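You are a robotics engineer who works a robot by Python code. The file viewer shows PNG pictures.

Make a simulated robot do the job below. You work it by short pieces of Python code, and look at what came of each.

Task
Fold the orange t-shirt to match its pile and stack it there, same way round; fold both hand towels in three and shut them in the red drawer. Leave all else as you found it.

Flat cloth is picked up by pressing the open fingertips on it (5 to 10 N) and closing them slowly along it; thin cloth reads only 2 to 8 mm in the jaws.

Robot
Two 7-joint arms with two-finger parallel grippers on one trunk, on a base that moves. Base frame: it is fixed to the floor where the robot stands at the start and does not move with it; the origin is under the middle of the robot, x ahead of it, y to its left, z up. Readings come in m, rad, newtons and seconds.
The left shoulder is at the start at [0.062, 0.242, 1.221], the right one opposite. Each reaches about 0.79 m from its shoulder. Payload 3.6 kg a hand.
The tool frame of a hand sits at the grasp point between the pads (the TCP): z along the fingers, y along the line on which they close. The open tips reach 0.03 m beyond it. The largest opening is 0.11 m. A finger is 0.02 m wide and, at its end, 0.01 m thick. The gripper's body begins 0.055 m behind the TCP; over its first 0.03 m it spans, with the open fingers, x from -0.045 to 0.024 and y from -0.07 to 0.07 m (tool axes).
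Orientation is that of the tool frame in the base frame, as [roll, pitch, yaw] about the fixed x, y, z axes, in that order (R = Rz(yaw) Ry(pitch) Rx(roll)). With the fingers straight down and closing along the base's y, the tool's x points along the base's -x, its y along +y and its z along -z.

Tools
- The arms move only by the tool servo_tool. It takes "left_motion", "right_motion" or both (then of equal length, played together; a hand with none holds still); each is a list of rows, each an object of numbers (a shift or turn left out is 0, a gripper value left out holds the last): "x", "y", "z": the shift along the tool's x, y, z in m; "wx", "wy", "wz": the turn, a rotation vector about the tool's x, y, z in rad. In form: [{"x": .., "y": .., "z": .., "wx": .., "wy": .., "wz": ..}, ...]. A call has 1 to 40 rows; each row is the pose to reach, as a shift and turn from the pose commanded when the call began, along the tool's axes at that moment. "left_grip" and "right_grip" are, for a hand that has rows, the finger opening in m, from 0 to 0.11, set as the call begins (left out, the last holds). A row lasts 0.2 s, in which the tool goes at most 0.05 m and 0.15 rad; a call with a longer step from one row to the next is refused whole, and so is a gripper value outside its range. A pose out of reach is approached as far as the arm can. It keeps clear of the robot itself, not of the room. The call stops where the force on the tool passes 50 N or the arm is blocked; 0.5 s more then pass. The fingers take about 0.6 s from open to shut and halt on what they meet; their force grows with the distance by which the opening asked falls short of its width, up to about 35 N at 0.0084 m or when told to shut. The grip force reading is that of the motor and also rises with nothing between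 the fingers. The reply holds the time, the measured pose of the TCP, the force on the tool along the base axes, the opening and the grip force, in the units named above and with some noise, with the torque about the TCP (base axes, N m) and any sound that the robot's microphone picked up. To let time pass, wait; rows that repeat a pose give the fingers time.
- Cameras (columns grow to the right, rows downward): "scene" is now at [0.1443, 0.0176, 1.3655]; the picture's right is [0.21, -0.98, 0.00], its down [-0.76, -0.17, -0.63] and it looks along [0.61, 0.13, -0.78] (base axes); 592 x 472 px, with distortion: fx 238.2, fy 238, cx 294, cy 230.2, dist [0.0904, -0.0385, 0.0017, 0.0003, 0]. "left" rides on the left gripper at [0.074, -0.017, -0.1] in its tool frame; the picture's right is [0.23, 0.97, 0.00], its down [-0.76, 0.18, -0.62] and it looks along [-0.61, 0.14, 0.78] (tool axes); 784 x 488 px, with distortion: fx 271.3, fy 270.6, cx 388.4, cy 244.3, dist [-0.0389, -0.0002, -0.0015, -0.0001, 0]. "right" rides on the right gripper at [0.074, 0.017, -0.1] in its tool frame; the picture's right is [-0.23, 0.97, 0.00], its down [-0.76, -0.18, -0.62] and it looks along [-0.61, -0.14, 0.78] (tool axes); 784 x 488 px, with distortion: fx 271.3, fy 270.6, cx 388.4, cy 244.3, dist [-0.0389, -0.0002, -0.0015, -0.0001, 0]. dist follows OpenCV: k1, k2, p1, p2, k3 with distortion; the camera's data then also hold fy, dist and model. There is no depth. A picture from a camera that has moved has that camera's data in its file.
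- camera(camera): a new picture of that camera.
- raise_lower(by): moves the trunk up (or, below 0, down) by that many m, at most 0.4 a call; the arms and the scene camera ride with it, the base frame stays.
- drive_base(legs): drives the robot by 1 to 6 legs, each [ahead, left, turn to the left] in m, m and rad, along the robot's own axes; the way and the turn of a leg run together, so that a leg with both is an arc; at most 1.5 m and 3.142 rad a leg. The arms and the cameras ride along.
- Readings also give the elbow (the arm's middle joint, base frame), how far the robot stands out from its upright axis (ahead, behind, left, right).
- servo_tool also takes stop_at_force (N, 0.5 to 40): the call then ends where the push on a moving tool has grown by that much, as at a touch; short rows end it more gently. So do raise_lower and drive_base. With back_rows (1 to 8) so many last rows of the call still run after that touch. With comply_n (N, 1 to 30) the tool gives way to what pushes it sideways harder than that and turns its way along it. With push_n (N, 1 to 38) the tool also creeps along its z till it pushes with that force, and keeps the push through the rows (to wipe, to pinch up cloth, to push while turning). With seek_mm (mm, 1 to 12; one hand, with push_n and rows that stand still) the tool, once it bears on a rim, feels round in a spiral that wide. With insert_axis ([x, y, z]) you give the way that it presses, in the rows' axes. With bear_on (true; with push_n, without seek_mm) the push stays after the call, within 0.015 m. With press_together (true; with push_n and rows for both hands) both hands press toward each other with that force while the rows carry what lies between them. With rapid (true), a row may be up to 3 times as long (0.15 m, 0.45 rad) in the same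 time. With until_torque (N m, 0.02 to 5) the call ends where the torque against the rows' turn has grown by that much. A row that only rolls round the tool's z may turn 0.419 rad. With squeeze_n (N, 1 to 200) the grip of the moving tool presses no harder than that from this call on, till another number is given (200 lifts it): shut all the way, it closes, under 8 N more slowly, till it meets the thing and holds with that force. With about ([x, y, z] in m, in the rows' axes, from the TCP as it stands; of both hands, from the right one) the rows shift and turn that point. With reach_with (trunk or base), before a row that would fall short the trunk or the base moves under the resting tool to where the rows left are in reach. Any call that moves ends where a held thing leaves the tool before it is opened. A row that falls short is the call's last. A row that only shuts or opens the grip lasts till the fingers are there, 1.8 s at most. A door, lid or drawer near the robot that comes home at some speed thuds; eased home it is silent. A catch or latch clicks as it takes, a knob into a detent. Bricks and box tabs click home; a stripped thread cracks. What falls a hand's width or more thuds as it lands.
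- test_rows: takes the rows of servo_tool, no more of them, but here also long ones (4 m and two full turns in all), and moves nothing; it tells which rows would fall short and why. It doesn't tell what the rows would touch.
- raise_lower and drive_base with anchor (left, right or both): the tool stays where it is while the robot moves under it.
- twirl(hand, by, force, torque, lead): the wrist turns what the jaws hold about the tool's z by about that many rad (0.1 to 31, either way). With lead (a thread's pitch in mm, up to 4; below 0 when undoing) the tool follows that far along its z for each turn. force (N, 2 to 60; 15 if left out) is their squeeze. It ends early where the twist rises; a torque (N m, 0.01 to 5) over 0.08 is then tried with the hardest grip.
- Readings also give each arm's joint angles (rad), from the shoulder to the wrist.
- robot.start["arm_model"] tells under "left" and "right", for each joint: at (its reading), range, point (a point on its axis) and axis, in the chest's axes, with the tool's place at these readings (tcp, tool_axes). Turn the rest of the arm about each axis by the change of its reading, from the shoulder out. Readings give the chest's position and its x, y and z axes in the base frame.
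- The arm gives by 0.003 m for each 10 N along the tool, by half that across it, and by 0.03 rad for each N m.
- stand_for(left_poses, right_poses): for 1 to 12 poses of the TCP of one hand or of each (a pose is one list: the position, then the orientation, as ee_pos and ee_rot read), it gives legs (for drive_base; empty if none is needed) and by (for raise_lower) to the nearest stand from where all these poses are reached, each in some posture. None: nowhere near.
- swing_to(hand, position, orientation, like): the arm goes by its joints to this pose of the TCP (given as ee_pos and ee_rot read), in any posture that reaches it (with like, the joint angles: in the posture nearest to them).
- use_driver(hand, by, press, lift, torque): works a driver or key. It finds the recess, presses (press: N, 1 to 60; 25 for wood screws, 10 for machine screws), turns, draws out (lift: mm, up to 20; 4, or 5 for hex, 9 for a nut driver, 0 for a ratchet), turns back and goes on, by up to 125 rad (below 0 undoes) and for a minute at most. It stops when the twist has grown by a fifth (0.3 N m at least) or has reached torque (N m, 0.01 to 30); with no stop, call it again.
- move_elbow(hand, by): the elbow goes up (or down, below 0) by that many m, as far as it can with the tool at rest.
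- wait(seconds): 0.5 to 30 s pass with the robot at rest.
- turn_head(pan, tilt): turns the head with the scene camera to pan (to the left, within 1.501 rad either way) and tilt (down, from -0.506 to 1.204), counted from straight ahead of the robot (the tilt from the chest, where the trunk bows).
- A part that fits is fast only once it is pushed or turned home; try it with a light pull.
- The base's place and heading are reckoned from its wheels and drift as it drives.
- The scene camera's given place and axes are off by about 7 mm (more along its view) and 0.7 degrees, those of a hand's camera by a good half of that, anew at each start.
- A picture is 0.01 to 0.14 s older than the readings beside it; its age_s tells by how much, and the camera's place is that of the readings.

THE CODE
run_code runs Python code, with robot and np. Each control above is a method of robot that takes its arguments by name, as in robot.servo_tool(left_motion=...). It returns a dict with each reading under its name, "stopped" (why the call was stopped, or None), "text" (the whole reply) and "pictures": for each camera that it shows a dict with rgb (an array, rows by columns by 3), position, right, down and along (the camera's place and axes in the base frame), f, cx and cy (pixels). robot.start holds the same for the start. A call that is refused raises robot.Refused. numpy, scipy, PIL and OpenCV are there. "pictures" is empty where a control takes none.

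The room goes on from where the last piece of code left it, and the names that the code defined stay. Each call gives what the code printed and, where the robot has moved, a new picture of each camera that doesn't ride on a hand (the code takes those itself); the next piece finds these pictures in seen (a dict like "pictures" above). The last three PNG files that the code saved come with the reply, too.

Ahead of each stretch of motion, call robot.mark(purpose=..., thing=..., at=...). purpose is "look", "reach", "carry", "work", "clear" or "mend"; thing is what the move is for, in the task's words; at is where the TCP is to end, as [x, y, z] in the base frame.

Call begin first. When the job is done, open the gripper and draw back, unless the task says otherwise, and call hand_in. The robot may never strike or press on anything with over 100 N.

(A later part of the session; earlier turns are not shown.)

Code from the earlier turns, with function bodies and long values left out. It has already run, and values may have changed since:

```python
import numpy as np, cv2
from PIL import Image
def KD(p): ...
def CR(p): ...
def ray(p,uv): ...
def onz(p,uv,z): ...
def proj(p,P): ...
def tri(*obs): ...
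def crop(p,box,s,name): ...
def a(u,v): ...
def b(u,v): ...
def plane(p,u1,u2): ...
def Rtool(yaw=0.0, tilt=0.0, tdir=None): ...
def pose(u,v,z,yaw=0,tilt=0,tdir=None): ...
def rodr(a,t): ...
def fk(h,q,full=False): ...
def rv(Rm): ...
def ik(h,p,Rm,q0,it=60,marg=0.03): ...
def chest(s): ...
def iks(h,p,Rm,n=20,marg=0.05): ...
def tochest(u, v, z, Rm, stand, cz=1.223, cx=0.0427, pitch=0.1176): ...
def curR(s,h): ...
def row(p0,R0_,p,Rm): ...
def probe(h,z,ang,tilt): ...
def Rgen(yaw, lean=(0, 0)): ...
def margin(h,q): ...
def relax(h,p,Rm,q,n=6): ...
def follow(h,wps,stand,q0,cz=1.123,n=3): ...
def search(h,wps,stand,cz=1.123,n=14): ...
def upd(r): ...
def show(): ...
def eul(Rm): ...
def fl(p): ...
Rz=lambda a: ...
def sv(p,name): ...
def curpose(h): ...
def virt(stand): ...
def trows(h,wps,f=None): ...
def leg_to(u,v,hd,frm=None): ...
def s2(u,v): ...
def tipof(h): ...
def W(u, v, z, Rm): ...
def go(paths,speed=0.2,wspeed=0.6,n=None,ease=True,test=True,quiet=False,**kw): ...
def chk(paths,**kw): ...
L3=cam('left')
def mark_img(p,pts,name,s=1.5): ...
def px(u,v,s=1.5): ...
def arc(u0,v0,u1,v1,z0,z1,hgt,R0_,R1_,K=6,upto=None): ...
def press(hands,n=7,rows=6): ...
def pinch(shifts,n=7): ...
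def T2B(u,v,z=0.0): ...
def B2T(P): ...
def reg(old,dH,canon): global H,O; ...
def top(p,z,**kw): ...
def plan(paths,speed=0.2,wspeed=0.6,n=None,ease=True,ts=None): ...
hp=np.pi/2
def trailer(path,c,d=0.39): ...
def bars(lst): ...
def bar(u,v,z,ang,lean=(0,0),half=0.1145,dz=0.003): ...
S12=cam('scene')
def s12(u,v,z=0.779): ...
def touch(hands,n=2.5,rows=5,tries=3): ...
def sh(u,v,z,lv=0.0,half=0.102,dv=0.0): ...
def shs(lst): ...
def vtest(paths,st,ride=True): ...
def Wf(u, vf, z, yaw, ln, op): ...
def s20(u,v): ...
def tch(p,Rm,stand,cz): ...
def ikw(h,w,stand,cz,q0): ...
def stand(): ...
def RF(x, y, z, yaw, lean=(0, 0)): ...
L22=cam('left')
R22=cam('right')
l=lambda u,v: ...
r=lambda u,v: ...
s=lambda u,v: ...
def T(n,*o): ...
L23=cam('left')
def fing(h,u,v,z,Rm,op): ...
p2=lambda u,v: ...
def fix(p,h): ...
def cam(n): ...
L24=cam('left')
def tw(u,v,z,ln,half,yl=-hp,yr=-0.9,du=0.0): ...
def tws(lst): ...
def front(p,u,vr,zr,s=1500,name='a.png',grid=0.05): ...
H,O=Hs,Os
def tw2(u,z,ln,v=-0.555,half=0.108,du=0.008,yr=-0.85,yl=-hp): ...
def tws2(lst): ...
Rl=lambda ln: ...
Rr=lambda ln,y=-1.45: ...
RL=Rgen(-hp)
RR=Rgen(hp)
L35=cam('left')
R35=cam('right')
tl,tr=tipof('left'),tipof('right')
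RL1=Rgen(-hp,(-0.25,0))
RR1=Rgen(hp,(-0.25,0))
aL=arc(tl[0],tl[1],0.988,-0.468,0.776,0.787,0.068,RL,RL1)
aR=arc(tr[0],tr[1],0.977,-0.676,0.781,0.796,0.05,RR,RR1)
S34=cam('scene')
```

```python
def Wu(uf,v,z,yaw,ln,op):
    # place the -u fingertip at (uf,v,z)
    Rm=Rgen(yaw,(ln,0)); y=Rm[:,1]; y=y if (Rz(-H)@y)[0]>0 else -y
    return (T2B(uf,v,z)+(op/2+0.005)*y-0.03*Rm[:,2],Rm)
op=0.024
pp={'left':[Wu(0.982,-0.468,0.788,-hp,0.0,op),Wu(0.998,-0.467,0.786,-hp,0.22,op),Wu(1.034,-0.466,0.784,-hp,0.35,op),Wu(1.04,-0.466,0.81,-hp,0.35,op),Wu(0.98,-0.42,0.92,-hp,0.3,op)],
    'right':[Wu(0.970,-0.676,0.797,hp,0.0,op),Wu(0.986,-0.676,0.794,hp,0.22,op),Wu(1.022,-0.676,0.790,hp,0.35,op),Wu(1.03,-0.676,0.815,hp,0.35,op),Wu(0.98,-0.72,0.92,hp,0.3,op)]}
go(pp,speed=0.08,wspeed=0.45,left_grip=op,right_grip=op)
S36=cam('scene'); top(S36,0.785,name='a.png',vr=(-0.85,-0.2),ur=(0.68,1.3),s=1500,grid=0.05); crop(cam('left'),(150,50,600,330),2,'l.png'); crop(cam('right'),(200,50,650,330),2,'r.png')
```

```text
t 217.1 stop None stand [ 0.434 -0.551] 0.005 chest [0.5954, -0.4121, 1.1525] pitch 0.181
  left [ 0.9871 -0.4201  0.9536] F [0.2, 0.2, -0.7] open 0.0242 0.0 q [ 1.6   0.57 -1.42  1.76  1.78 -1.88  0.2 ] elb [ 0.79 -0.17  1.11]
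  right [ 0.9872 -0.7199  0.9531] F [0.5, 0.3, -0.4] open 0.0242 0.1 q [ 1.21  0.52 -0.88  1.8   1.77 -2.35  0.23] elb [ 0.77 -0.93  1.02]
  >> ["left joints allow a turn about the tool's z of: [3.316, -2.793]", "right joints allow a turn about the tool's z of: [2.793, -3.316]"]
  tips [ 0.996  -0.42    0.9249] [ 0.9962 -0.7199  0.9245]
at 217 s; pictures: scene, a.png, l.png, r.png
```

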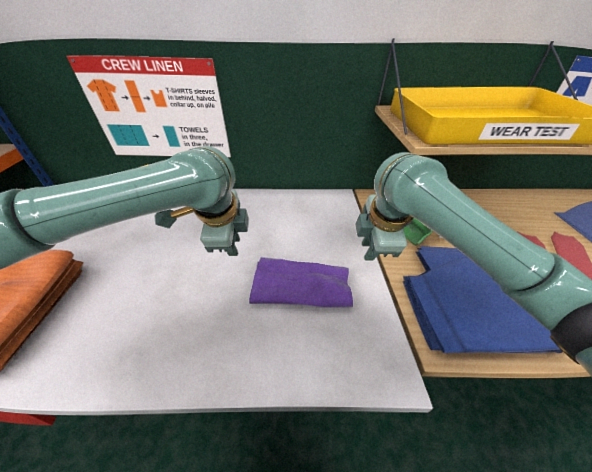

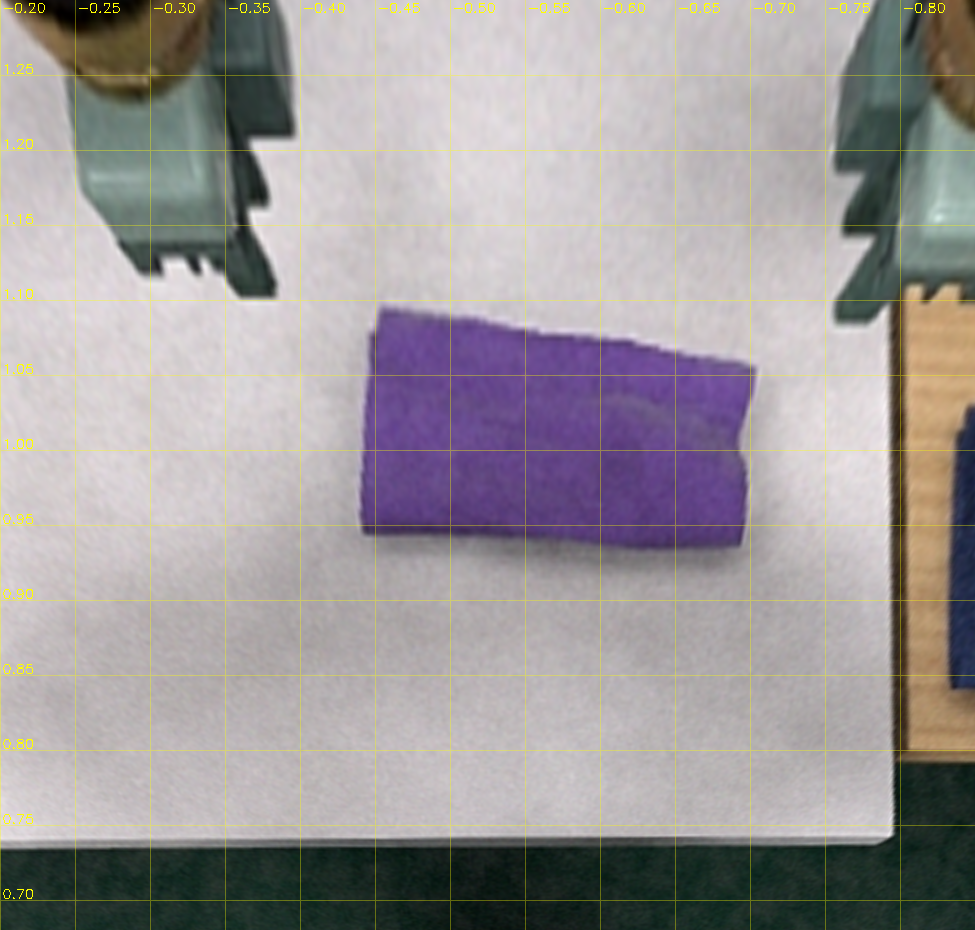

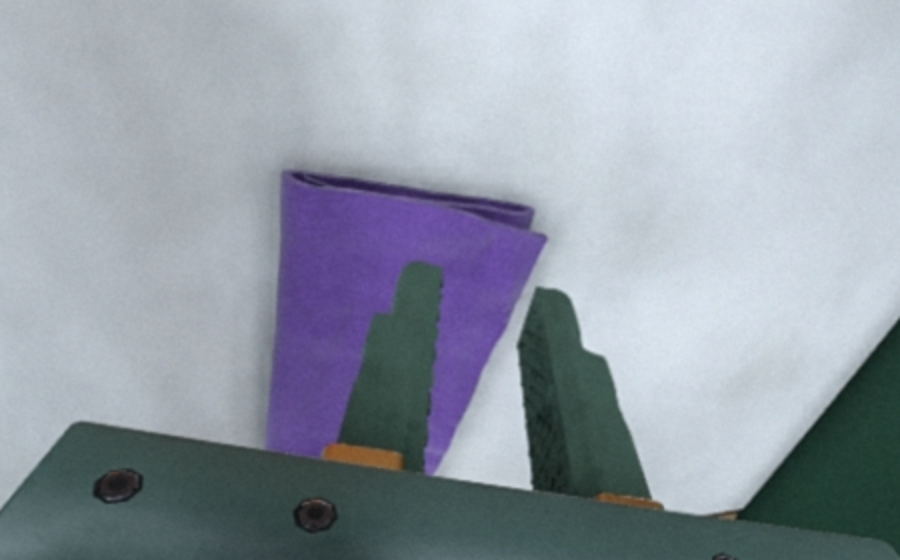

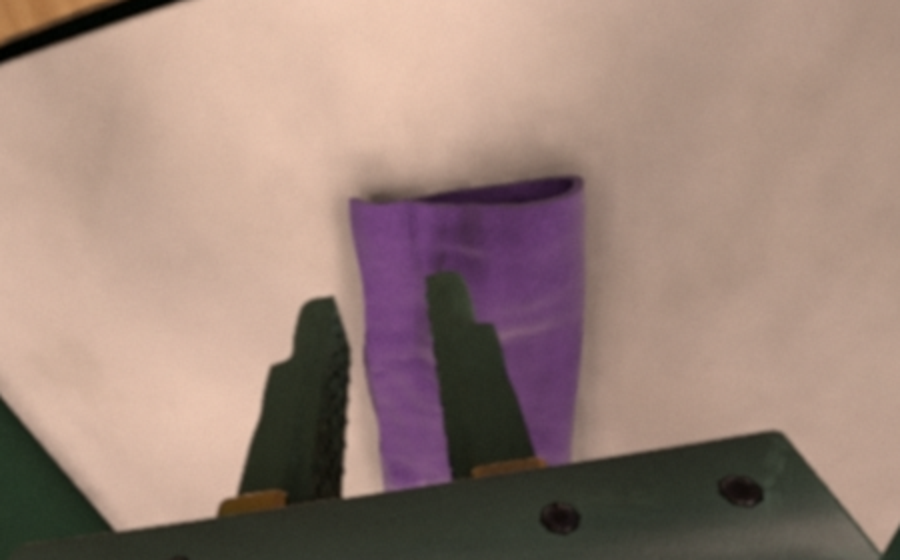

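```python
crop(L24,(10,0,360,260),4,'a.png'); crop(R22,(555,40,784,205),6,'b.png')
ims=[np.array(Image.fromarray(p['rgb']).crop(b_).resize((1300,int(1300*(b_[3]-b_[1])/(b_[2]-b_[0]))),Image.BICUBIC)) for p,b_ in ((L3,(654,200,784,290)),(S12,(90,228,195,300)))]
Image.fromarray(np.vstack(ims)).save('c.png')
```

```text
at 217 s; pictures: a.png, b.png, c.png
```

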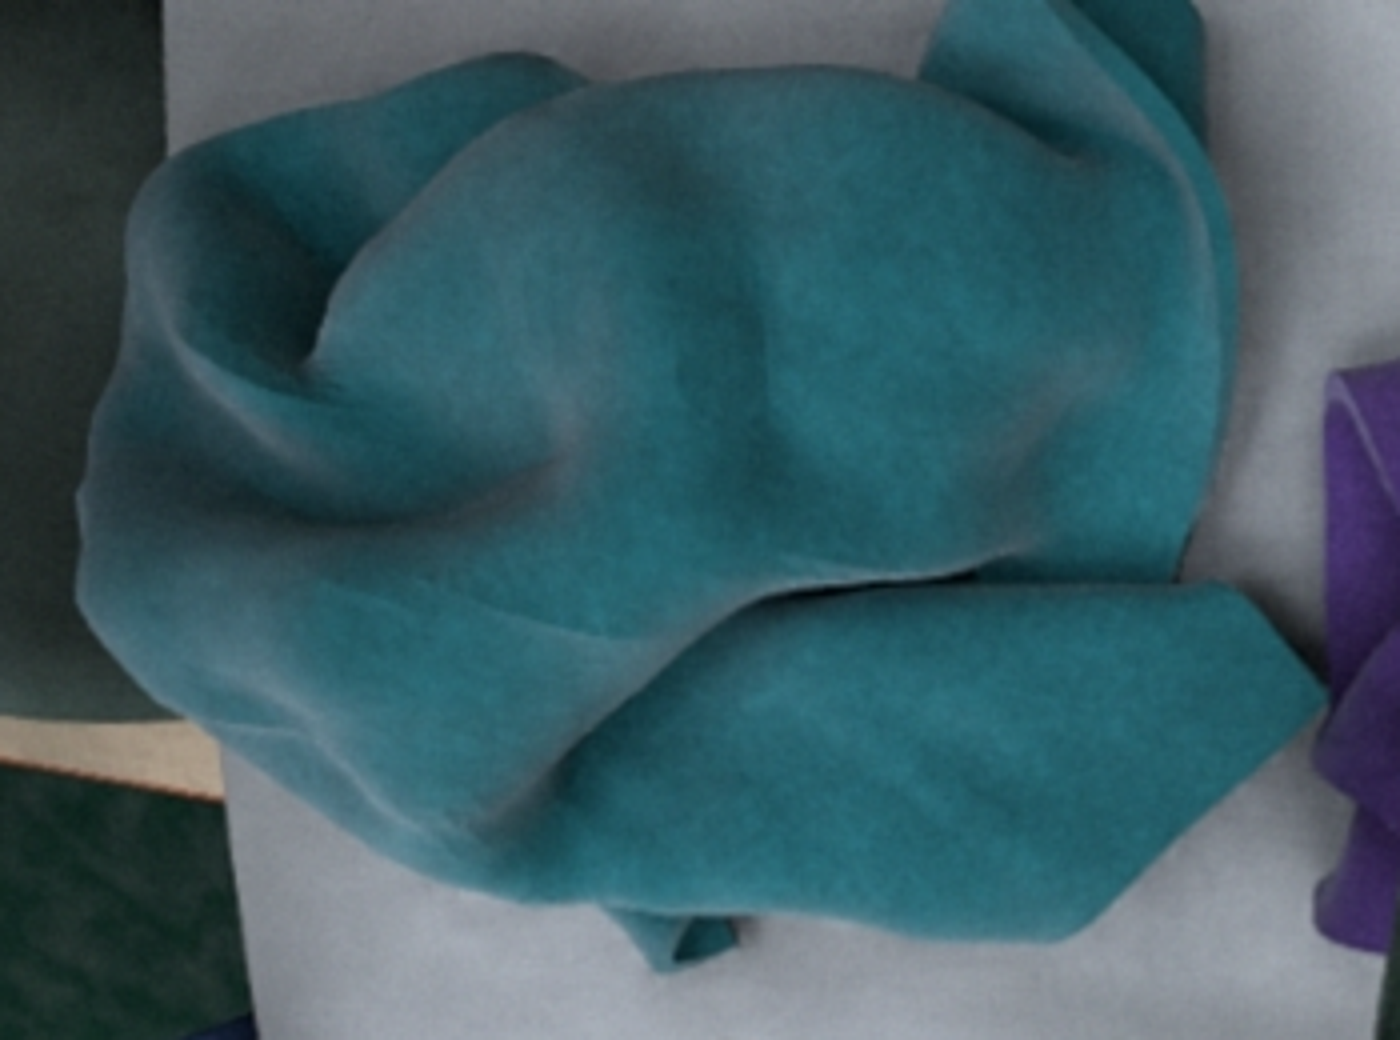

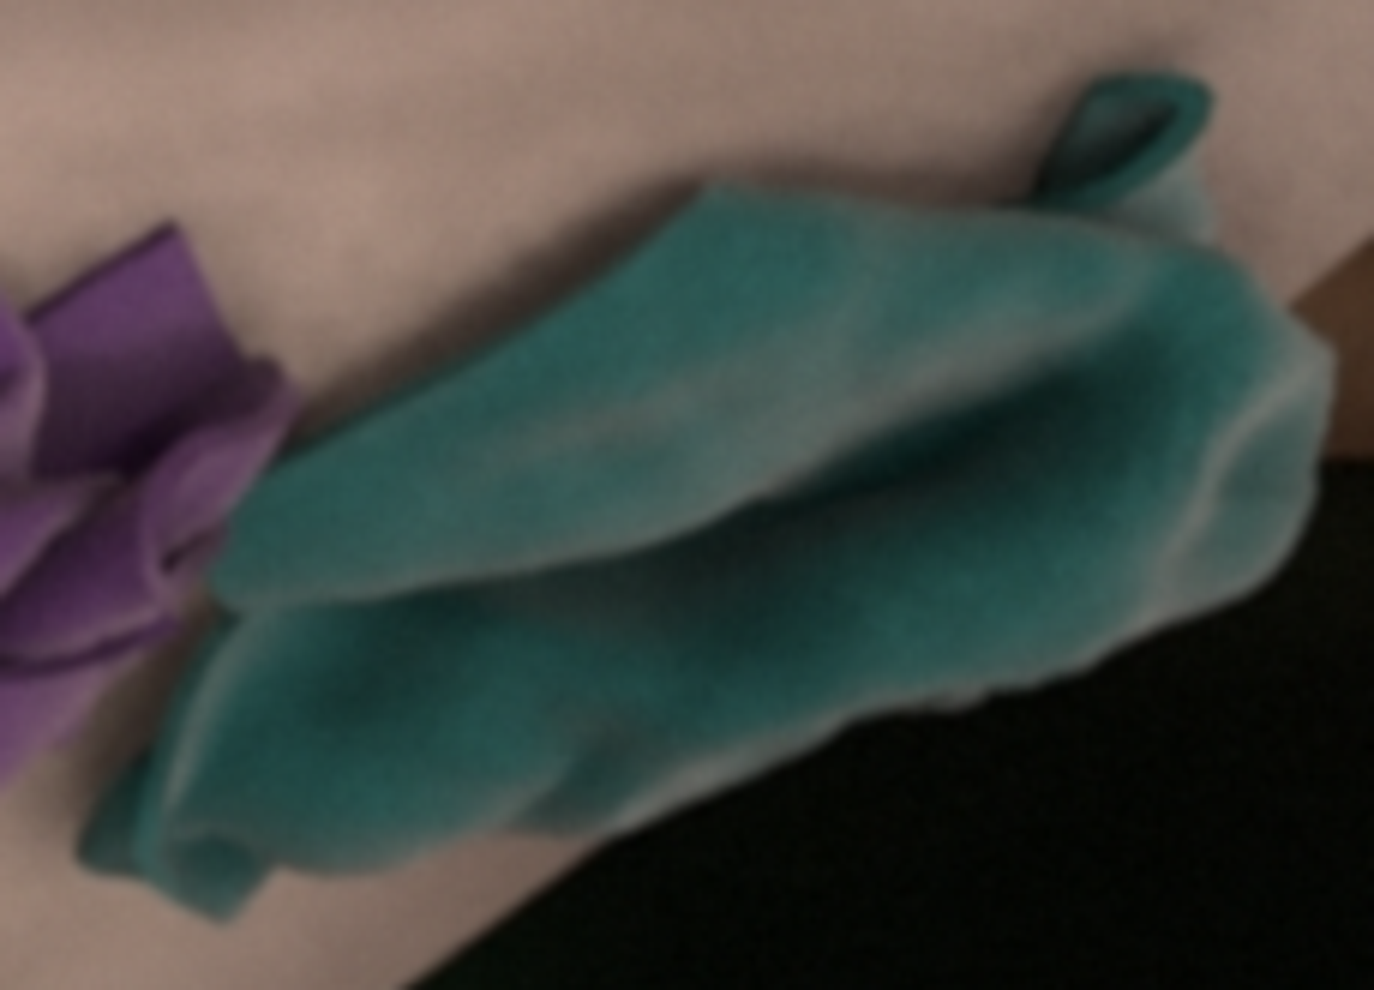

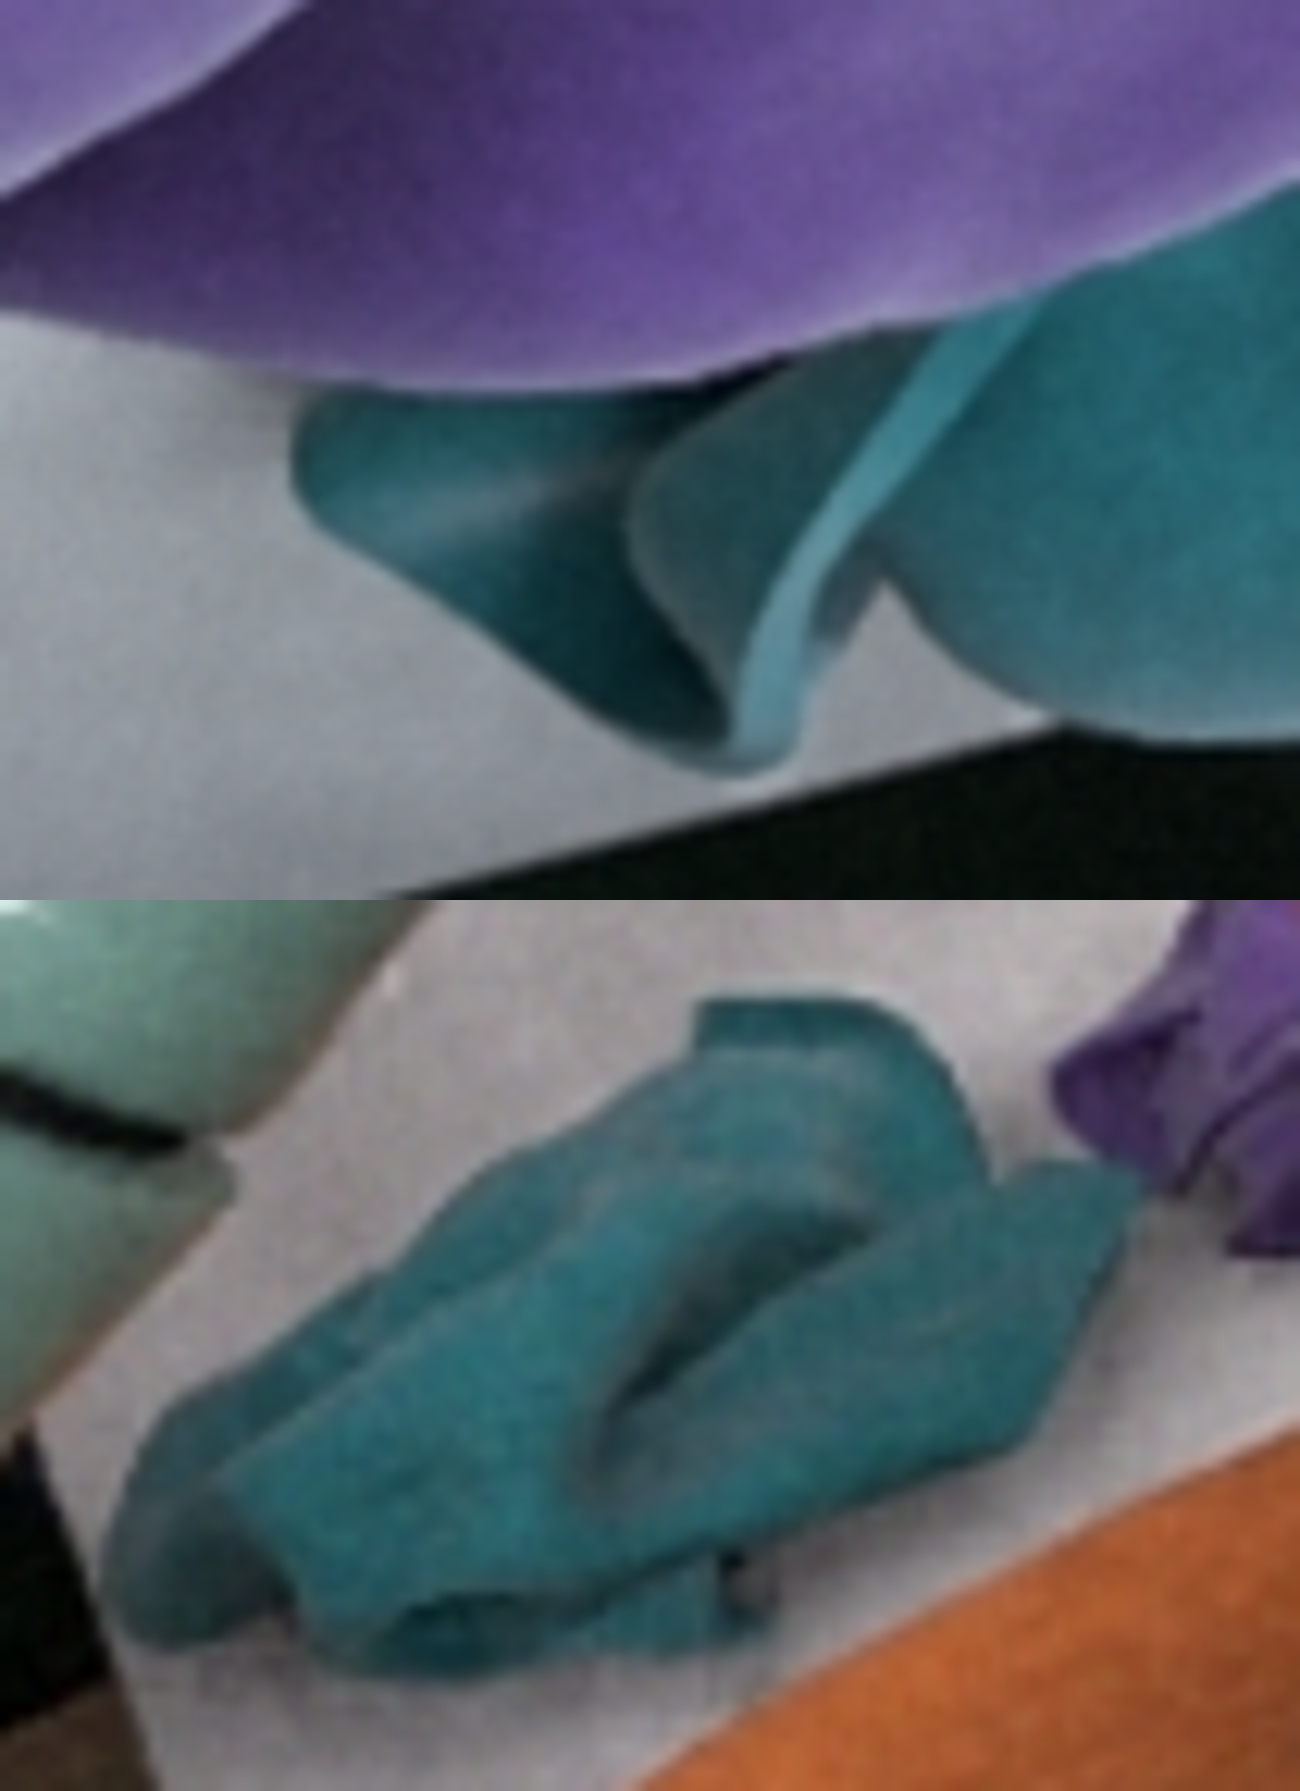

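```python
robot.mark(purpose='reach',thing='teal hand towel',at=fl(T2B(1.18,0.15,0.82)))
go({'left':[RF(0.40,0.27,1.0,-hp,(0.3,0))],'right':[RF(0.57,-0.10,0.95,2.49,(0.3,0.4))]},speed=0.2,wspeed=0.7,left_grip=0.04,right_grip=0.04,quiet=True)
upd(robot.drive_base(legs=[leg_to(0.525,-0.06,0.3)])); show()
S37=cam('scene');R37=cam('right'); sv(R37,'r.png'); top(S37,0.777,name='a.png',vr=(-0.3,0.5),ur=(0.68,1.5),s=1200,grid=0.05);
```

```text
t 222.5 stop None stand [ 0.528 -0.065] 0.311 chest [0.5789, 0.1025, 1.1531] pitch 0.18
  left [0.8151 0.3145 1.029 ] F [-0.3, 0.3, 0.0] open 0.04 0.1 q [ 1.78  1.25 -1.34  2.45  2.15 -1.98  0.27] elb [0.56 0.5  1.16]
  right [1.0954 0.0047 0.9763] F [0.1, 0.7, 0.0] open 0.0403 0.1 q [ 1.08  0.38 -0.61  1.75  1.72 -2.15 -0.9 ] elb [ 0.95 -0.29  0.98]
at 222 s; pictures: scene, r.png, a.png
```

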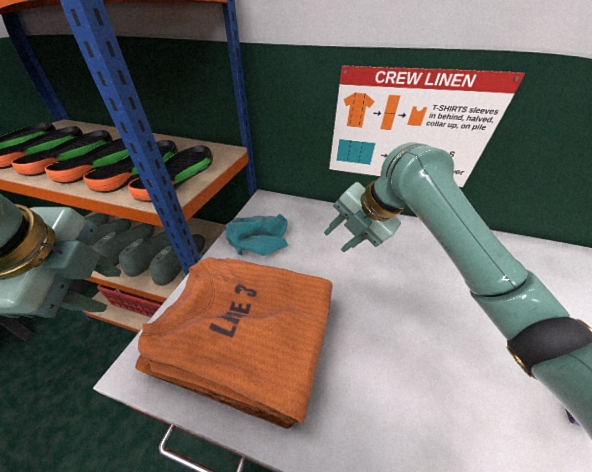

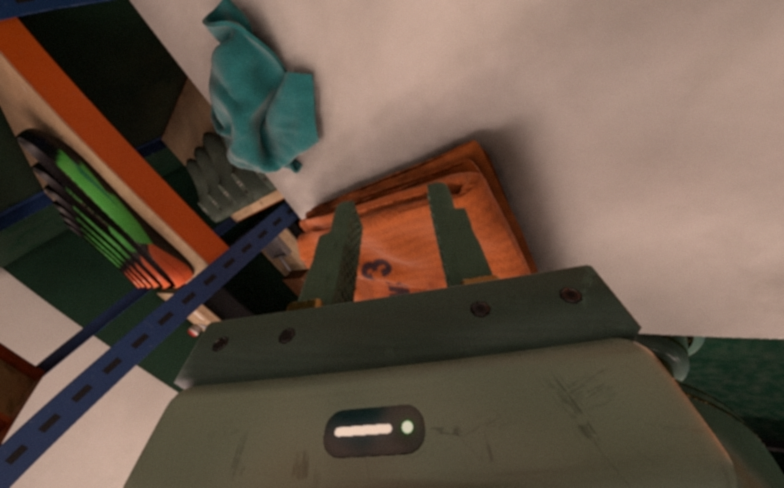

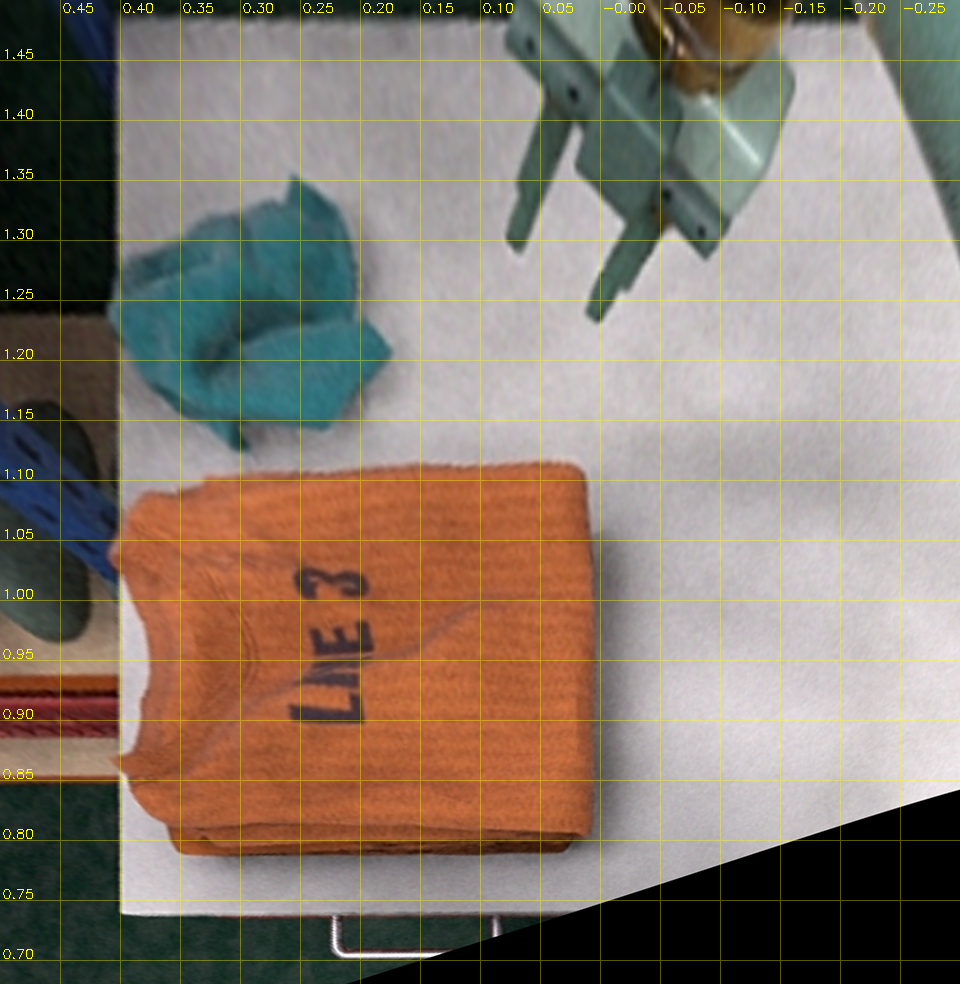

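```python
T3=T('T3',(R37,(313,73)),(S37,proj(S37,[T2B(1.207,0.174,0.777)])[0]))
T('b',(R37,(286,72)),(S37,proj(S37,[T2B(1.235,0.198,0.777)])[0])); T('c',(R37,(319,138)),(S37,proj(S37,[T2B(1.143,0.23,0.777)])[0]))
d=1.3; RR=Rgen(np.pi+d-hp,(0.85*np.cos(d),0.85*np.sin(d)))
e=np.array([np.cos(d),np.sin(d)])
w1=W(T3[0]-0.06*e[0],T3[1]-0.06*e[1],0.83,RR)
for nm,off in (('cam',[0.074,0.017,-0.1]),('body',[-0.045,0.07,-0.055]),('body2',[-0.045,-0.07,-0.055]),('wrist',[0,0,-0.19])):
    wf=W(T3[0]+0.02*e[0],T3[1]+0.02*e[1],0.797,RR); print(nm,B2T(wf[0]+RR@np.array(off)).round(3))
chk({'right':[w1,wf]})
go({'right':[w1]},speed=0.15)
R38=cam('right'); sv(R38,'r.png')
```

```text
T3 [1.2225 0.1804 0.7628] [0.0018, 0.0018]
b [1.2385 0.2006 0.7782] [0.0039, 0.0039]
c [1.1594 0.2395 0.7593] [0.0017, 0.0017]
cam [1.27  0.075 0.87 ]
body [1.155 0.106 0.801]
body2 [1.18  0.195 0.906]
wrist [1.184 0.04  0.942]
8 right hand would fall short: row 7, 8 (row 7: the arm is stretched; short by 0.009 m and 0.0 rad; the last pose is in reach with the trunk moved by -0.15 m; with reach_with the robot looks for a place from which the rows are in reach)
t 224.3 stop None stand [ 0.528 -0.065] 0.311 chest [0.5789, 0.1032, 1.1528] pitch 0.18
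  left [0.8153 0.315  1.0286] F [-0.2, 0.0, -0.1] open 0.04 0.0 q [ 1.78  1.25 -1.34  2.45  2.15 -1.98  0.27] elb [0.56 0.5  1.16]
  right [1.2002 0.1019 0.8496] F [0.4, 1.2, -0.5] open 0.0403 0.1 q [ 1.03  0.05 -0.43  0.93  1.27 -1.25 -2.01] elb [ 0.92 -0.2   0.96]
  >> ["right joints allow a turn about the tool's z of: [5.236, -0.873]"]
  tips [0.8237 0.3177 0.9999] [1.2062 0.1236 0.8297]
at 224 s; pictures: scene, r.png
```

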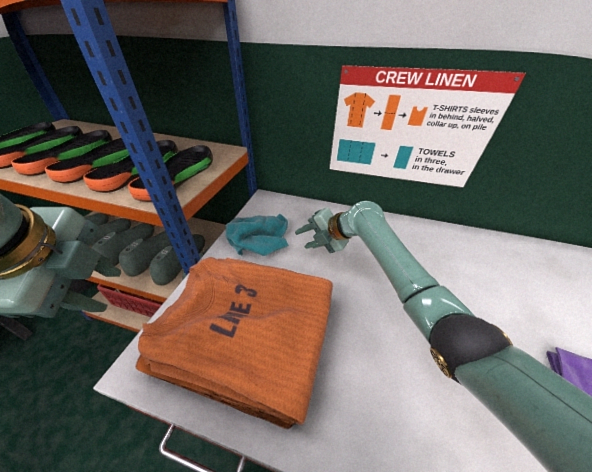

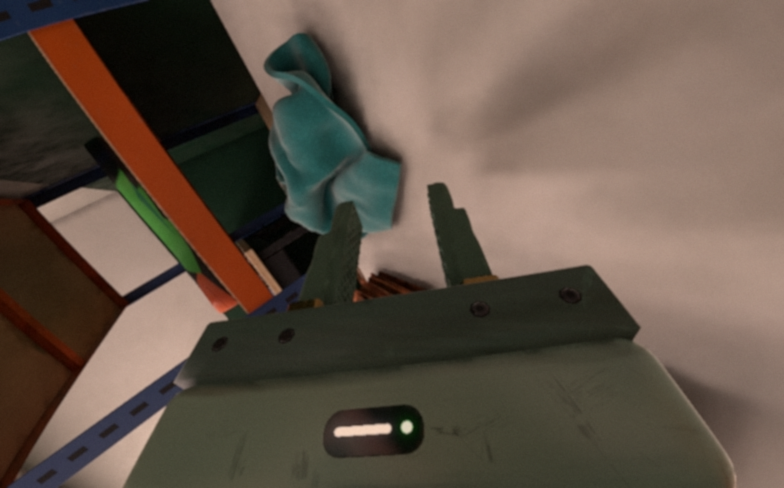

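```python
crop(R38,(320,120,440,250),8,'a.png'); crop(R37,(250,50,340,180),8,'b.png')
T('T3',(R37,(313,73)),(R38,(401,163)))
T('c',(R37,(319,138)),(R38,(392,228)))
Hs,Os=H,O.copy(); H=0.219; O=np.array([0.0029,0.0395,0])
T('T3 from left cam',(fix(L23,'left'),p2(683,315)),(fix(L22,'left'),l(148,272)))
T('c from left cam',(fix(L23,'left'),p2(545,445)),(fix(L22,'left'),(363,87)))
T('b from left cam',(fix(L23,'left'),p2(630,256)),(fix(L22,'left'),l(98,100)))
H,O=Hs,Os
```

```text
T3 [1.2192 0.1666 0.7812] [0.0004, 0.0004]
c [1.1597 0.2164 0.7836] [0.0008, 0.0008]
T3 from left cam [1.203  0.1436 0.7722] [0.0006, 0.0006]
c from left cam [1.1386 0.1958 0.7684] [0.0034, 0.0034]
b from left cam [1.2204 0.1665 0.7793] [0.0014, 0.0014]
at 224 s; pictures: a.png, b.png
```

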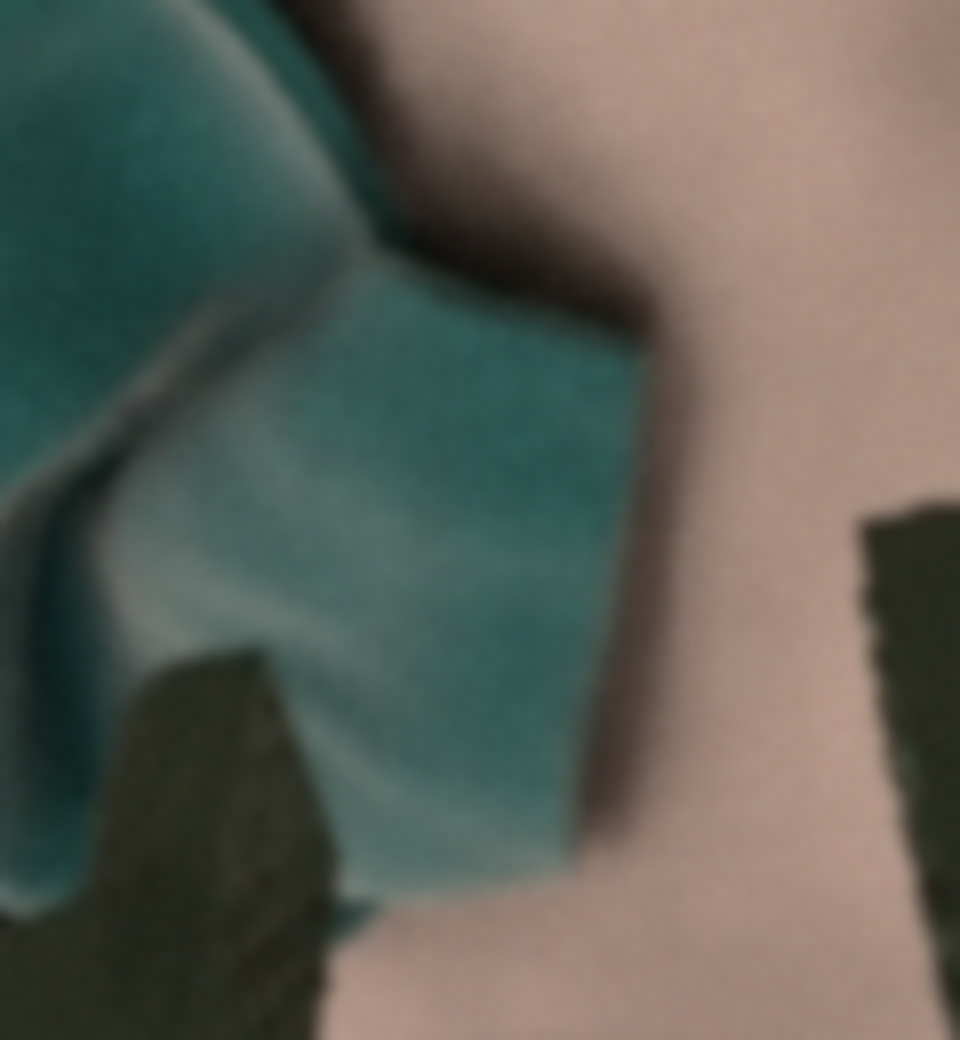

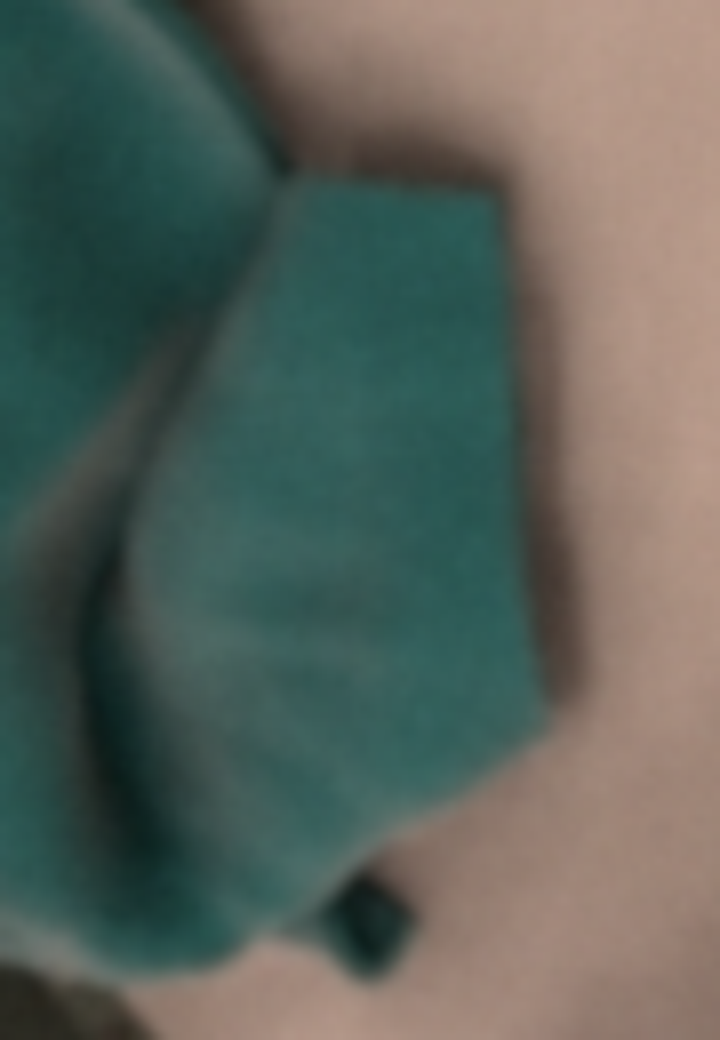

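```python
T3=np.array([1.218,0.167])
for dd,ln_ in ((2.09,0.7),(2.0,0.75),(2.2,0.7),(2.09,0.85)):
    RR=Rgen(np.pi+dd-hp,(ln_*np.cos(dd-hp),ln_*np.sin(dd-hp))); c_=T3+0.027*np.array([np.cos(dd),np.sin(dd)])
    print(dd,ln_,c_); chk({'right':[W(c_[0]-0.015,c_[1]-0.01,0.825,RR),W(c_[0],c_[1],0.774,RR)]})
```

```text
2.09 0.7 [1.2046 0.1904]
15 every row is in reach
2.0 0.75 [1.2068 0.1916]
15 every row is in reach
2.2 0.7 [1.2021 0.1888]
16 every row is in reach
2.09 0.85 [1.2046 0.1904]
16 every row is in reach
at 224 s; pictures: scene
```

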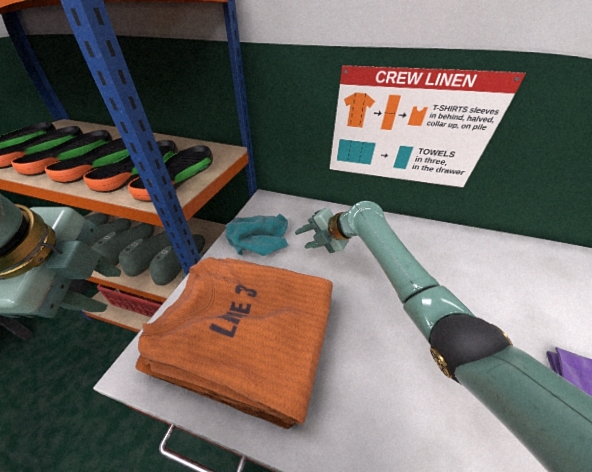

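```python
import time
ps=cam('scene'); pr=cam('right'); pl=cam('left')
sv(ps,'s.png'); sv(pr,'r.png'); sv(pl,'l.png')
show()
```

```text
t 224.3 stop None stand [ 0.528 -0.065] 0.311 chest [0.5789, 0.1032, 1.1528] pitch 0.18
  left [0.8153 0.315  1.0286] F [-0.2, 0.0, -0.1] open 0.04 0.0 q [ 1.78  1.25 -1.34  2.45  2.15 -1.98  0.27] elb [0.56 0.5  1.16]
  right [1.2002 0.1019 0.8496] F [0.4, 1.2, -0.5] open 0.0403 0.1 q [ 1.03  0.05 -0.43  0.93  1.27 -1.25 -2.01] elb [ 0.92 -0.2   0.96]
  >> ["right joints allow a turn about the tool's z of: [5.236, -0.873]"]
at 224 s; pictures: s.png, r.png, l.png
```

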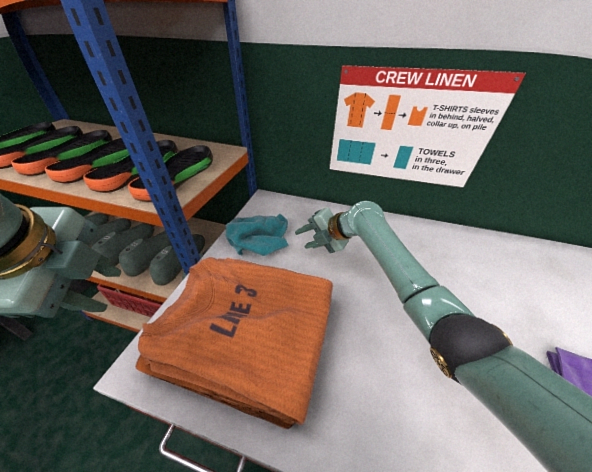

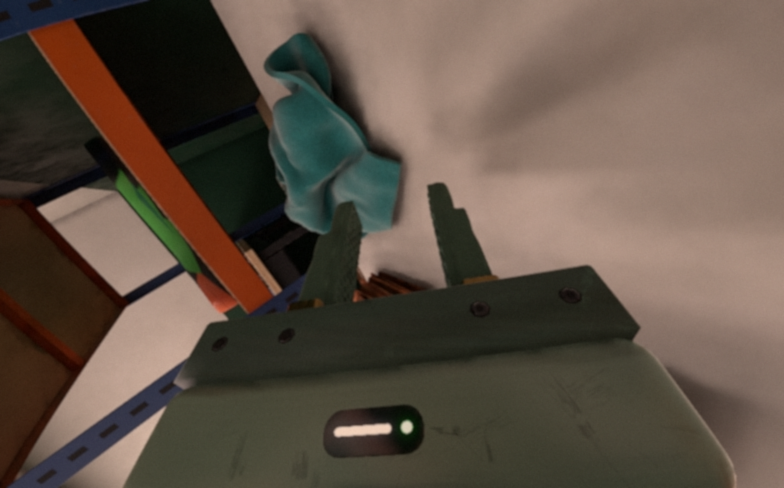

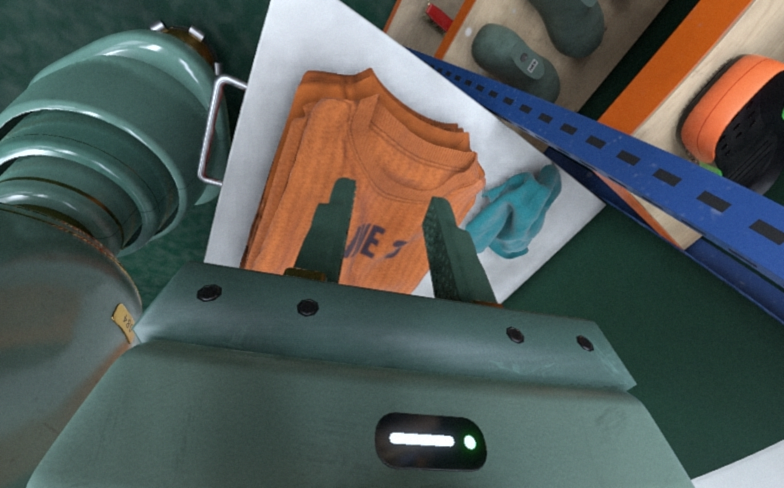

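```python
dd=2.09; RR=Rgen(np.pi+dd-hp,(0.7*np.cos(dd-hp),0.7*np.sin(dd-hp)))
print(Rz(-H)@RR)
c0,c1=1.2046,0.1904
y=(Rz(-H)@RR)[:,1]
pts=[(c0,c1,0.778),(c0+0.022*y[0],c1+0.022*y[1],0.778),(c0-0.022*y[0],c1-0.022*y[1],0.778),(1.218,0.167,0.78)]
mark_img(pr,pts,'a.png',s=3)
im=Image.open('a.png').crop((700,50,1500,850)); im.save('a.png')
top(pr,0.78,ur=(1.08,1.42),vr=(0.1,0.42),s=2500,grid=0.05,name='b.png')
crop(ps,(210,195,330,275),8,'c.png')
```

```text
[[ 0.664   0.4962  0.5593]
 [ 0.3795 -0.8682  0.3197]
 [ 0.6442 -0.     -0.7648]]
at 224 s; pictures: a.png, b.png, c.png
```

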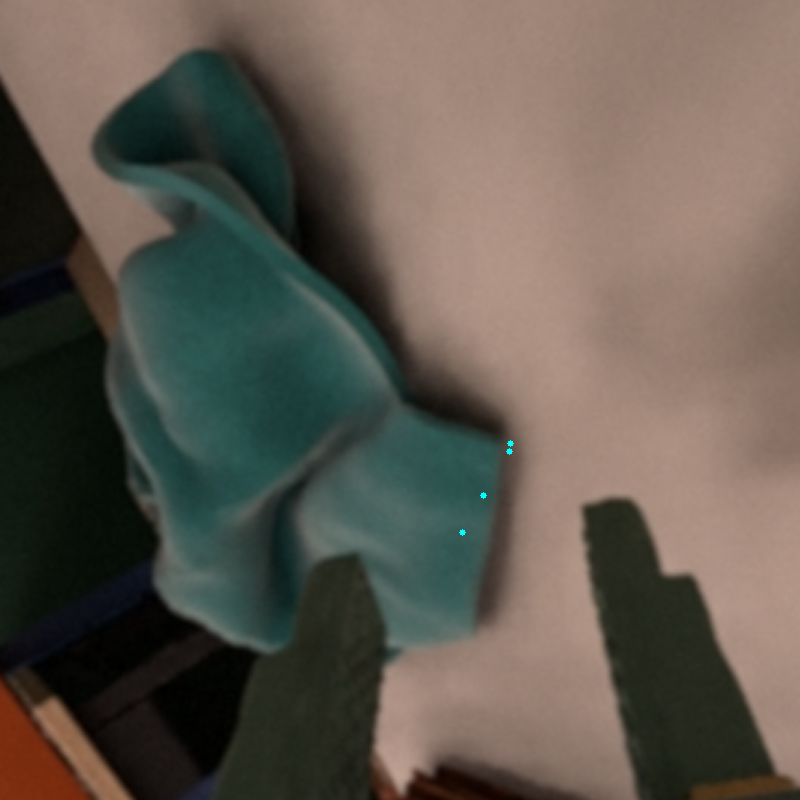

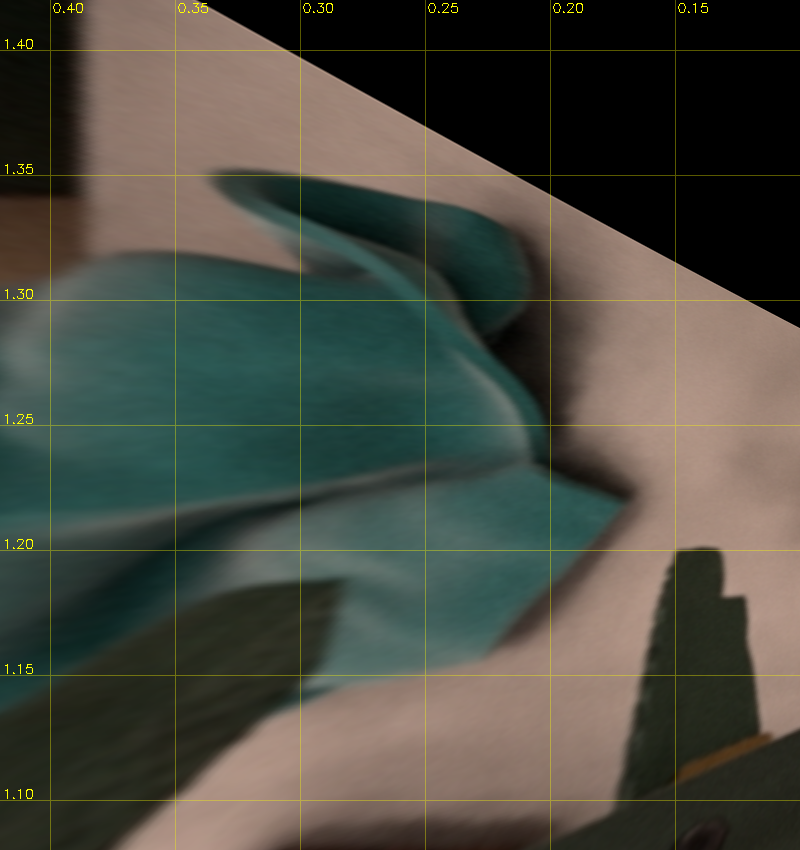

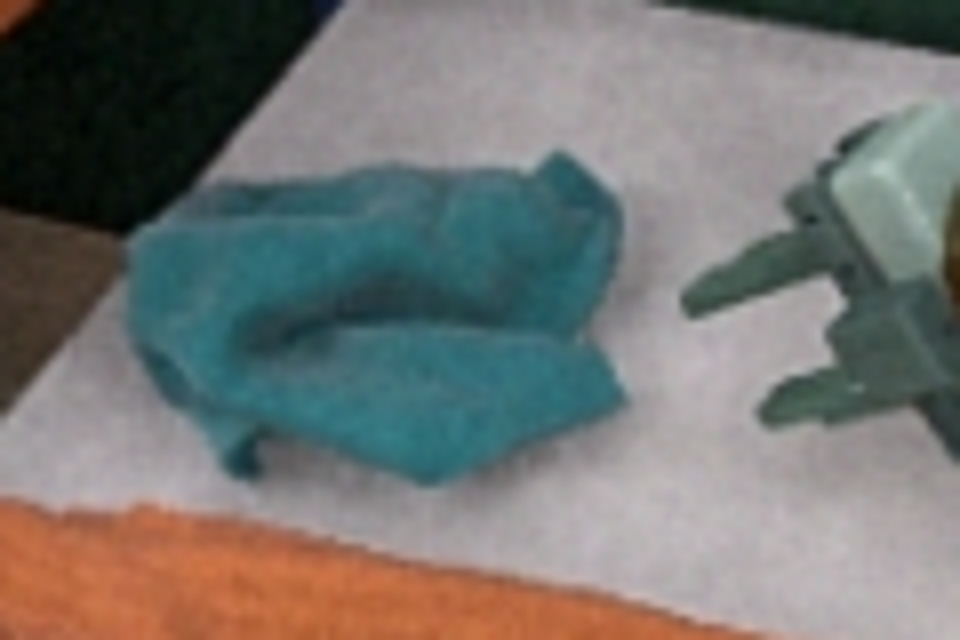

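```python
c0,c1=1.208,0.202
chk({'right':[W(c0-0.015,c1-0.012,0.822,RR),W(c0,c1,0.781,RR)]})
pr0=pr
robot.mark(purpose='reach',thing='teal hand towel',at=fl(W(c0,c1,0.781,RR)[0]))
go({'right':[W(c0-0.015,c1-0.012,0.822,RR)]},speed=0.15,right_grip=0.044)
pr1=cam('right'); ps=cam('scene')
y=(Rz(-H)@RR)[:,1]; x=(Rz(-H)@RR)[:,0]
pts=[(c0+k*0.027*y[0]+j*0.007*0.87,c1+k*0.027*y[1]+j*0.007*0.5,0.778) for k in (-1,1) for j in (-1,1)]
mark_img(pr1,pts,'a.png',s=2)
top(pr1,0.78,ur=(1.1,1.32),vr=(0.12,0.34),s=4000,grid=0.02,name='b.png')
crop(ps,(210,195,330,275),8,'c.png')
```

```text
15 every row is in reach
t 227.1 stop None stand [ 0.528 -0.065] 0.311 chest [0.579, 0.1032, 1.1528] pitch 0.18
  left [0.8153 0.315  1.0286] F [-0.2, 0.1, -0.1] open 0.04 0.0 q [ 1.78  1.25 -1.34  2.45  2.15 -1.98  0.27] elb [0.56 0.5  1.16]
  right [1.177  0.1801 0.8448] F [0.4, 1.1, -0.6] open 0.0442 0.0 q [ 1.17 -0.14 -0.93  0.83  0.61 -1.21 -2.16] elb [ 0.91 -0.12  1.  ]
  >> ["right joints allow a turn about the tool's z of: [5.585, -1.047]"]
  tips [0.8237 0.3177 0.9999] [1.194  0.1897 0.822 ]
at 227 s; pictures: scene, a.png, b.png, c.png
```

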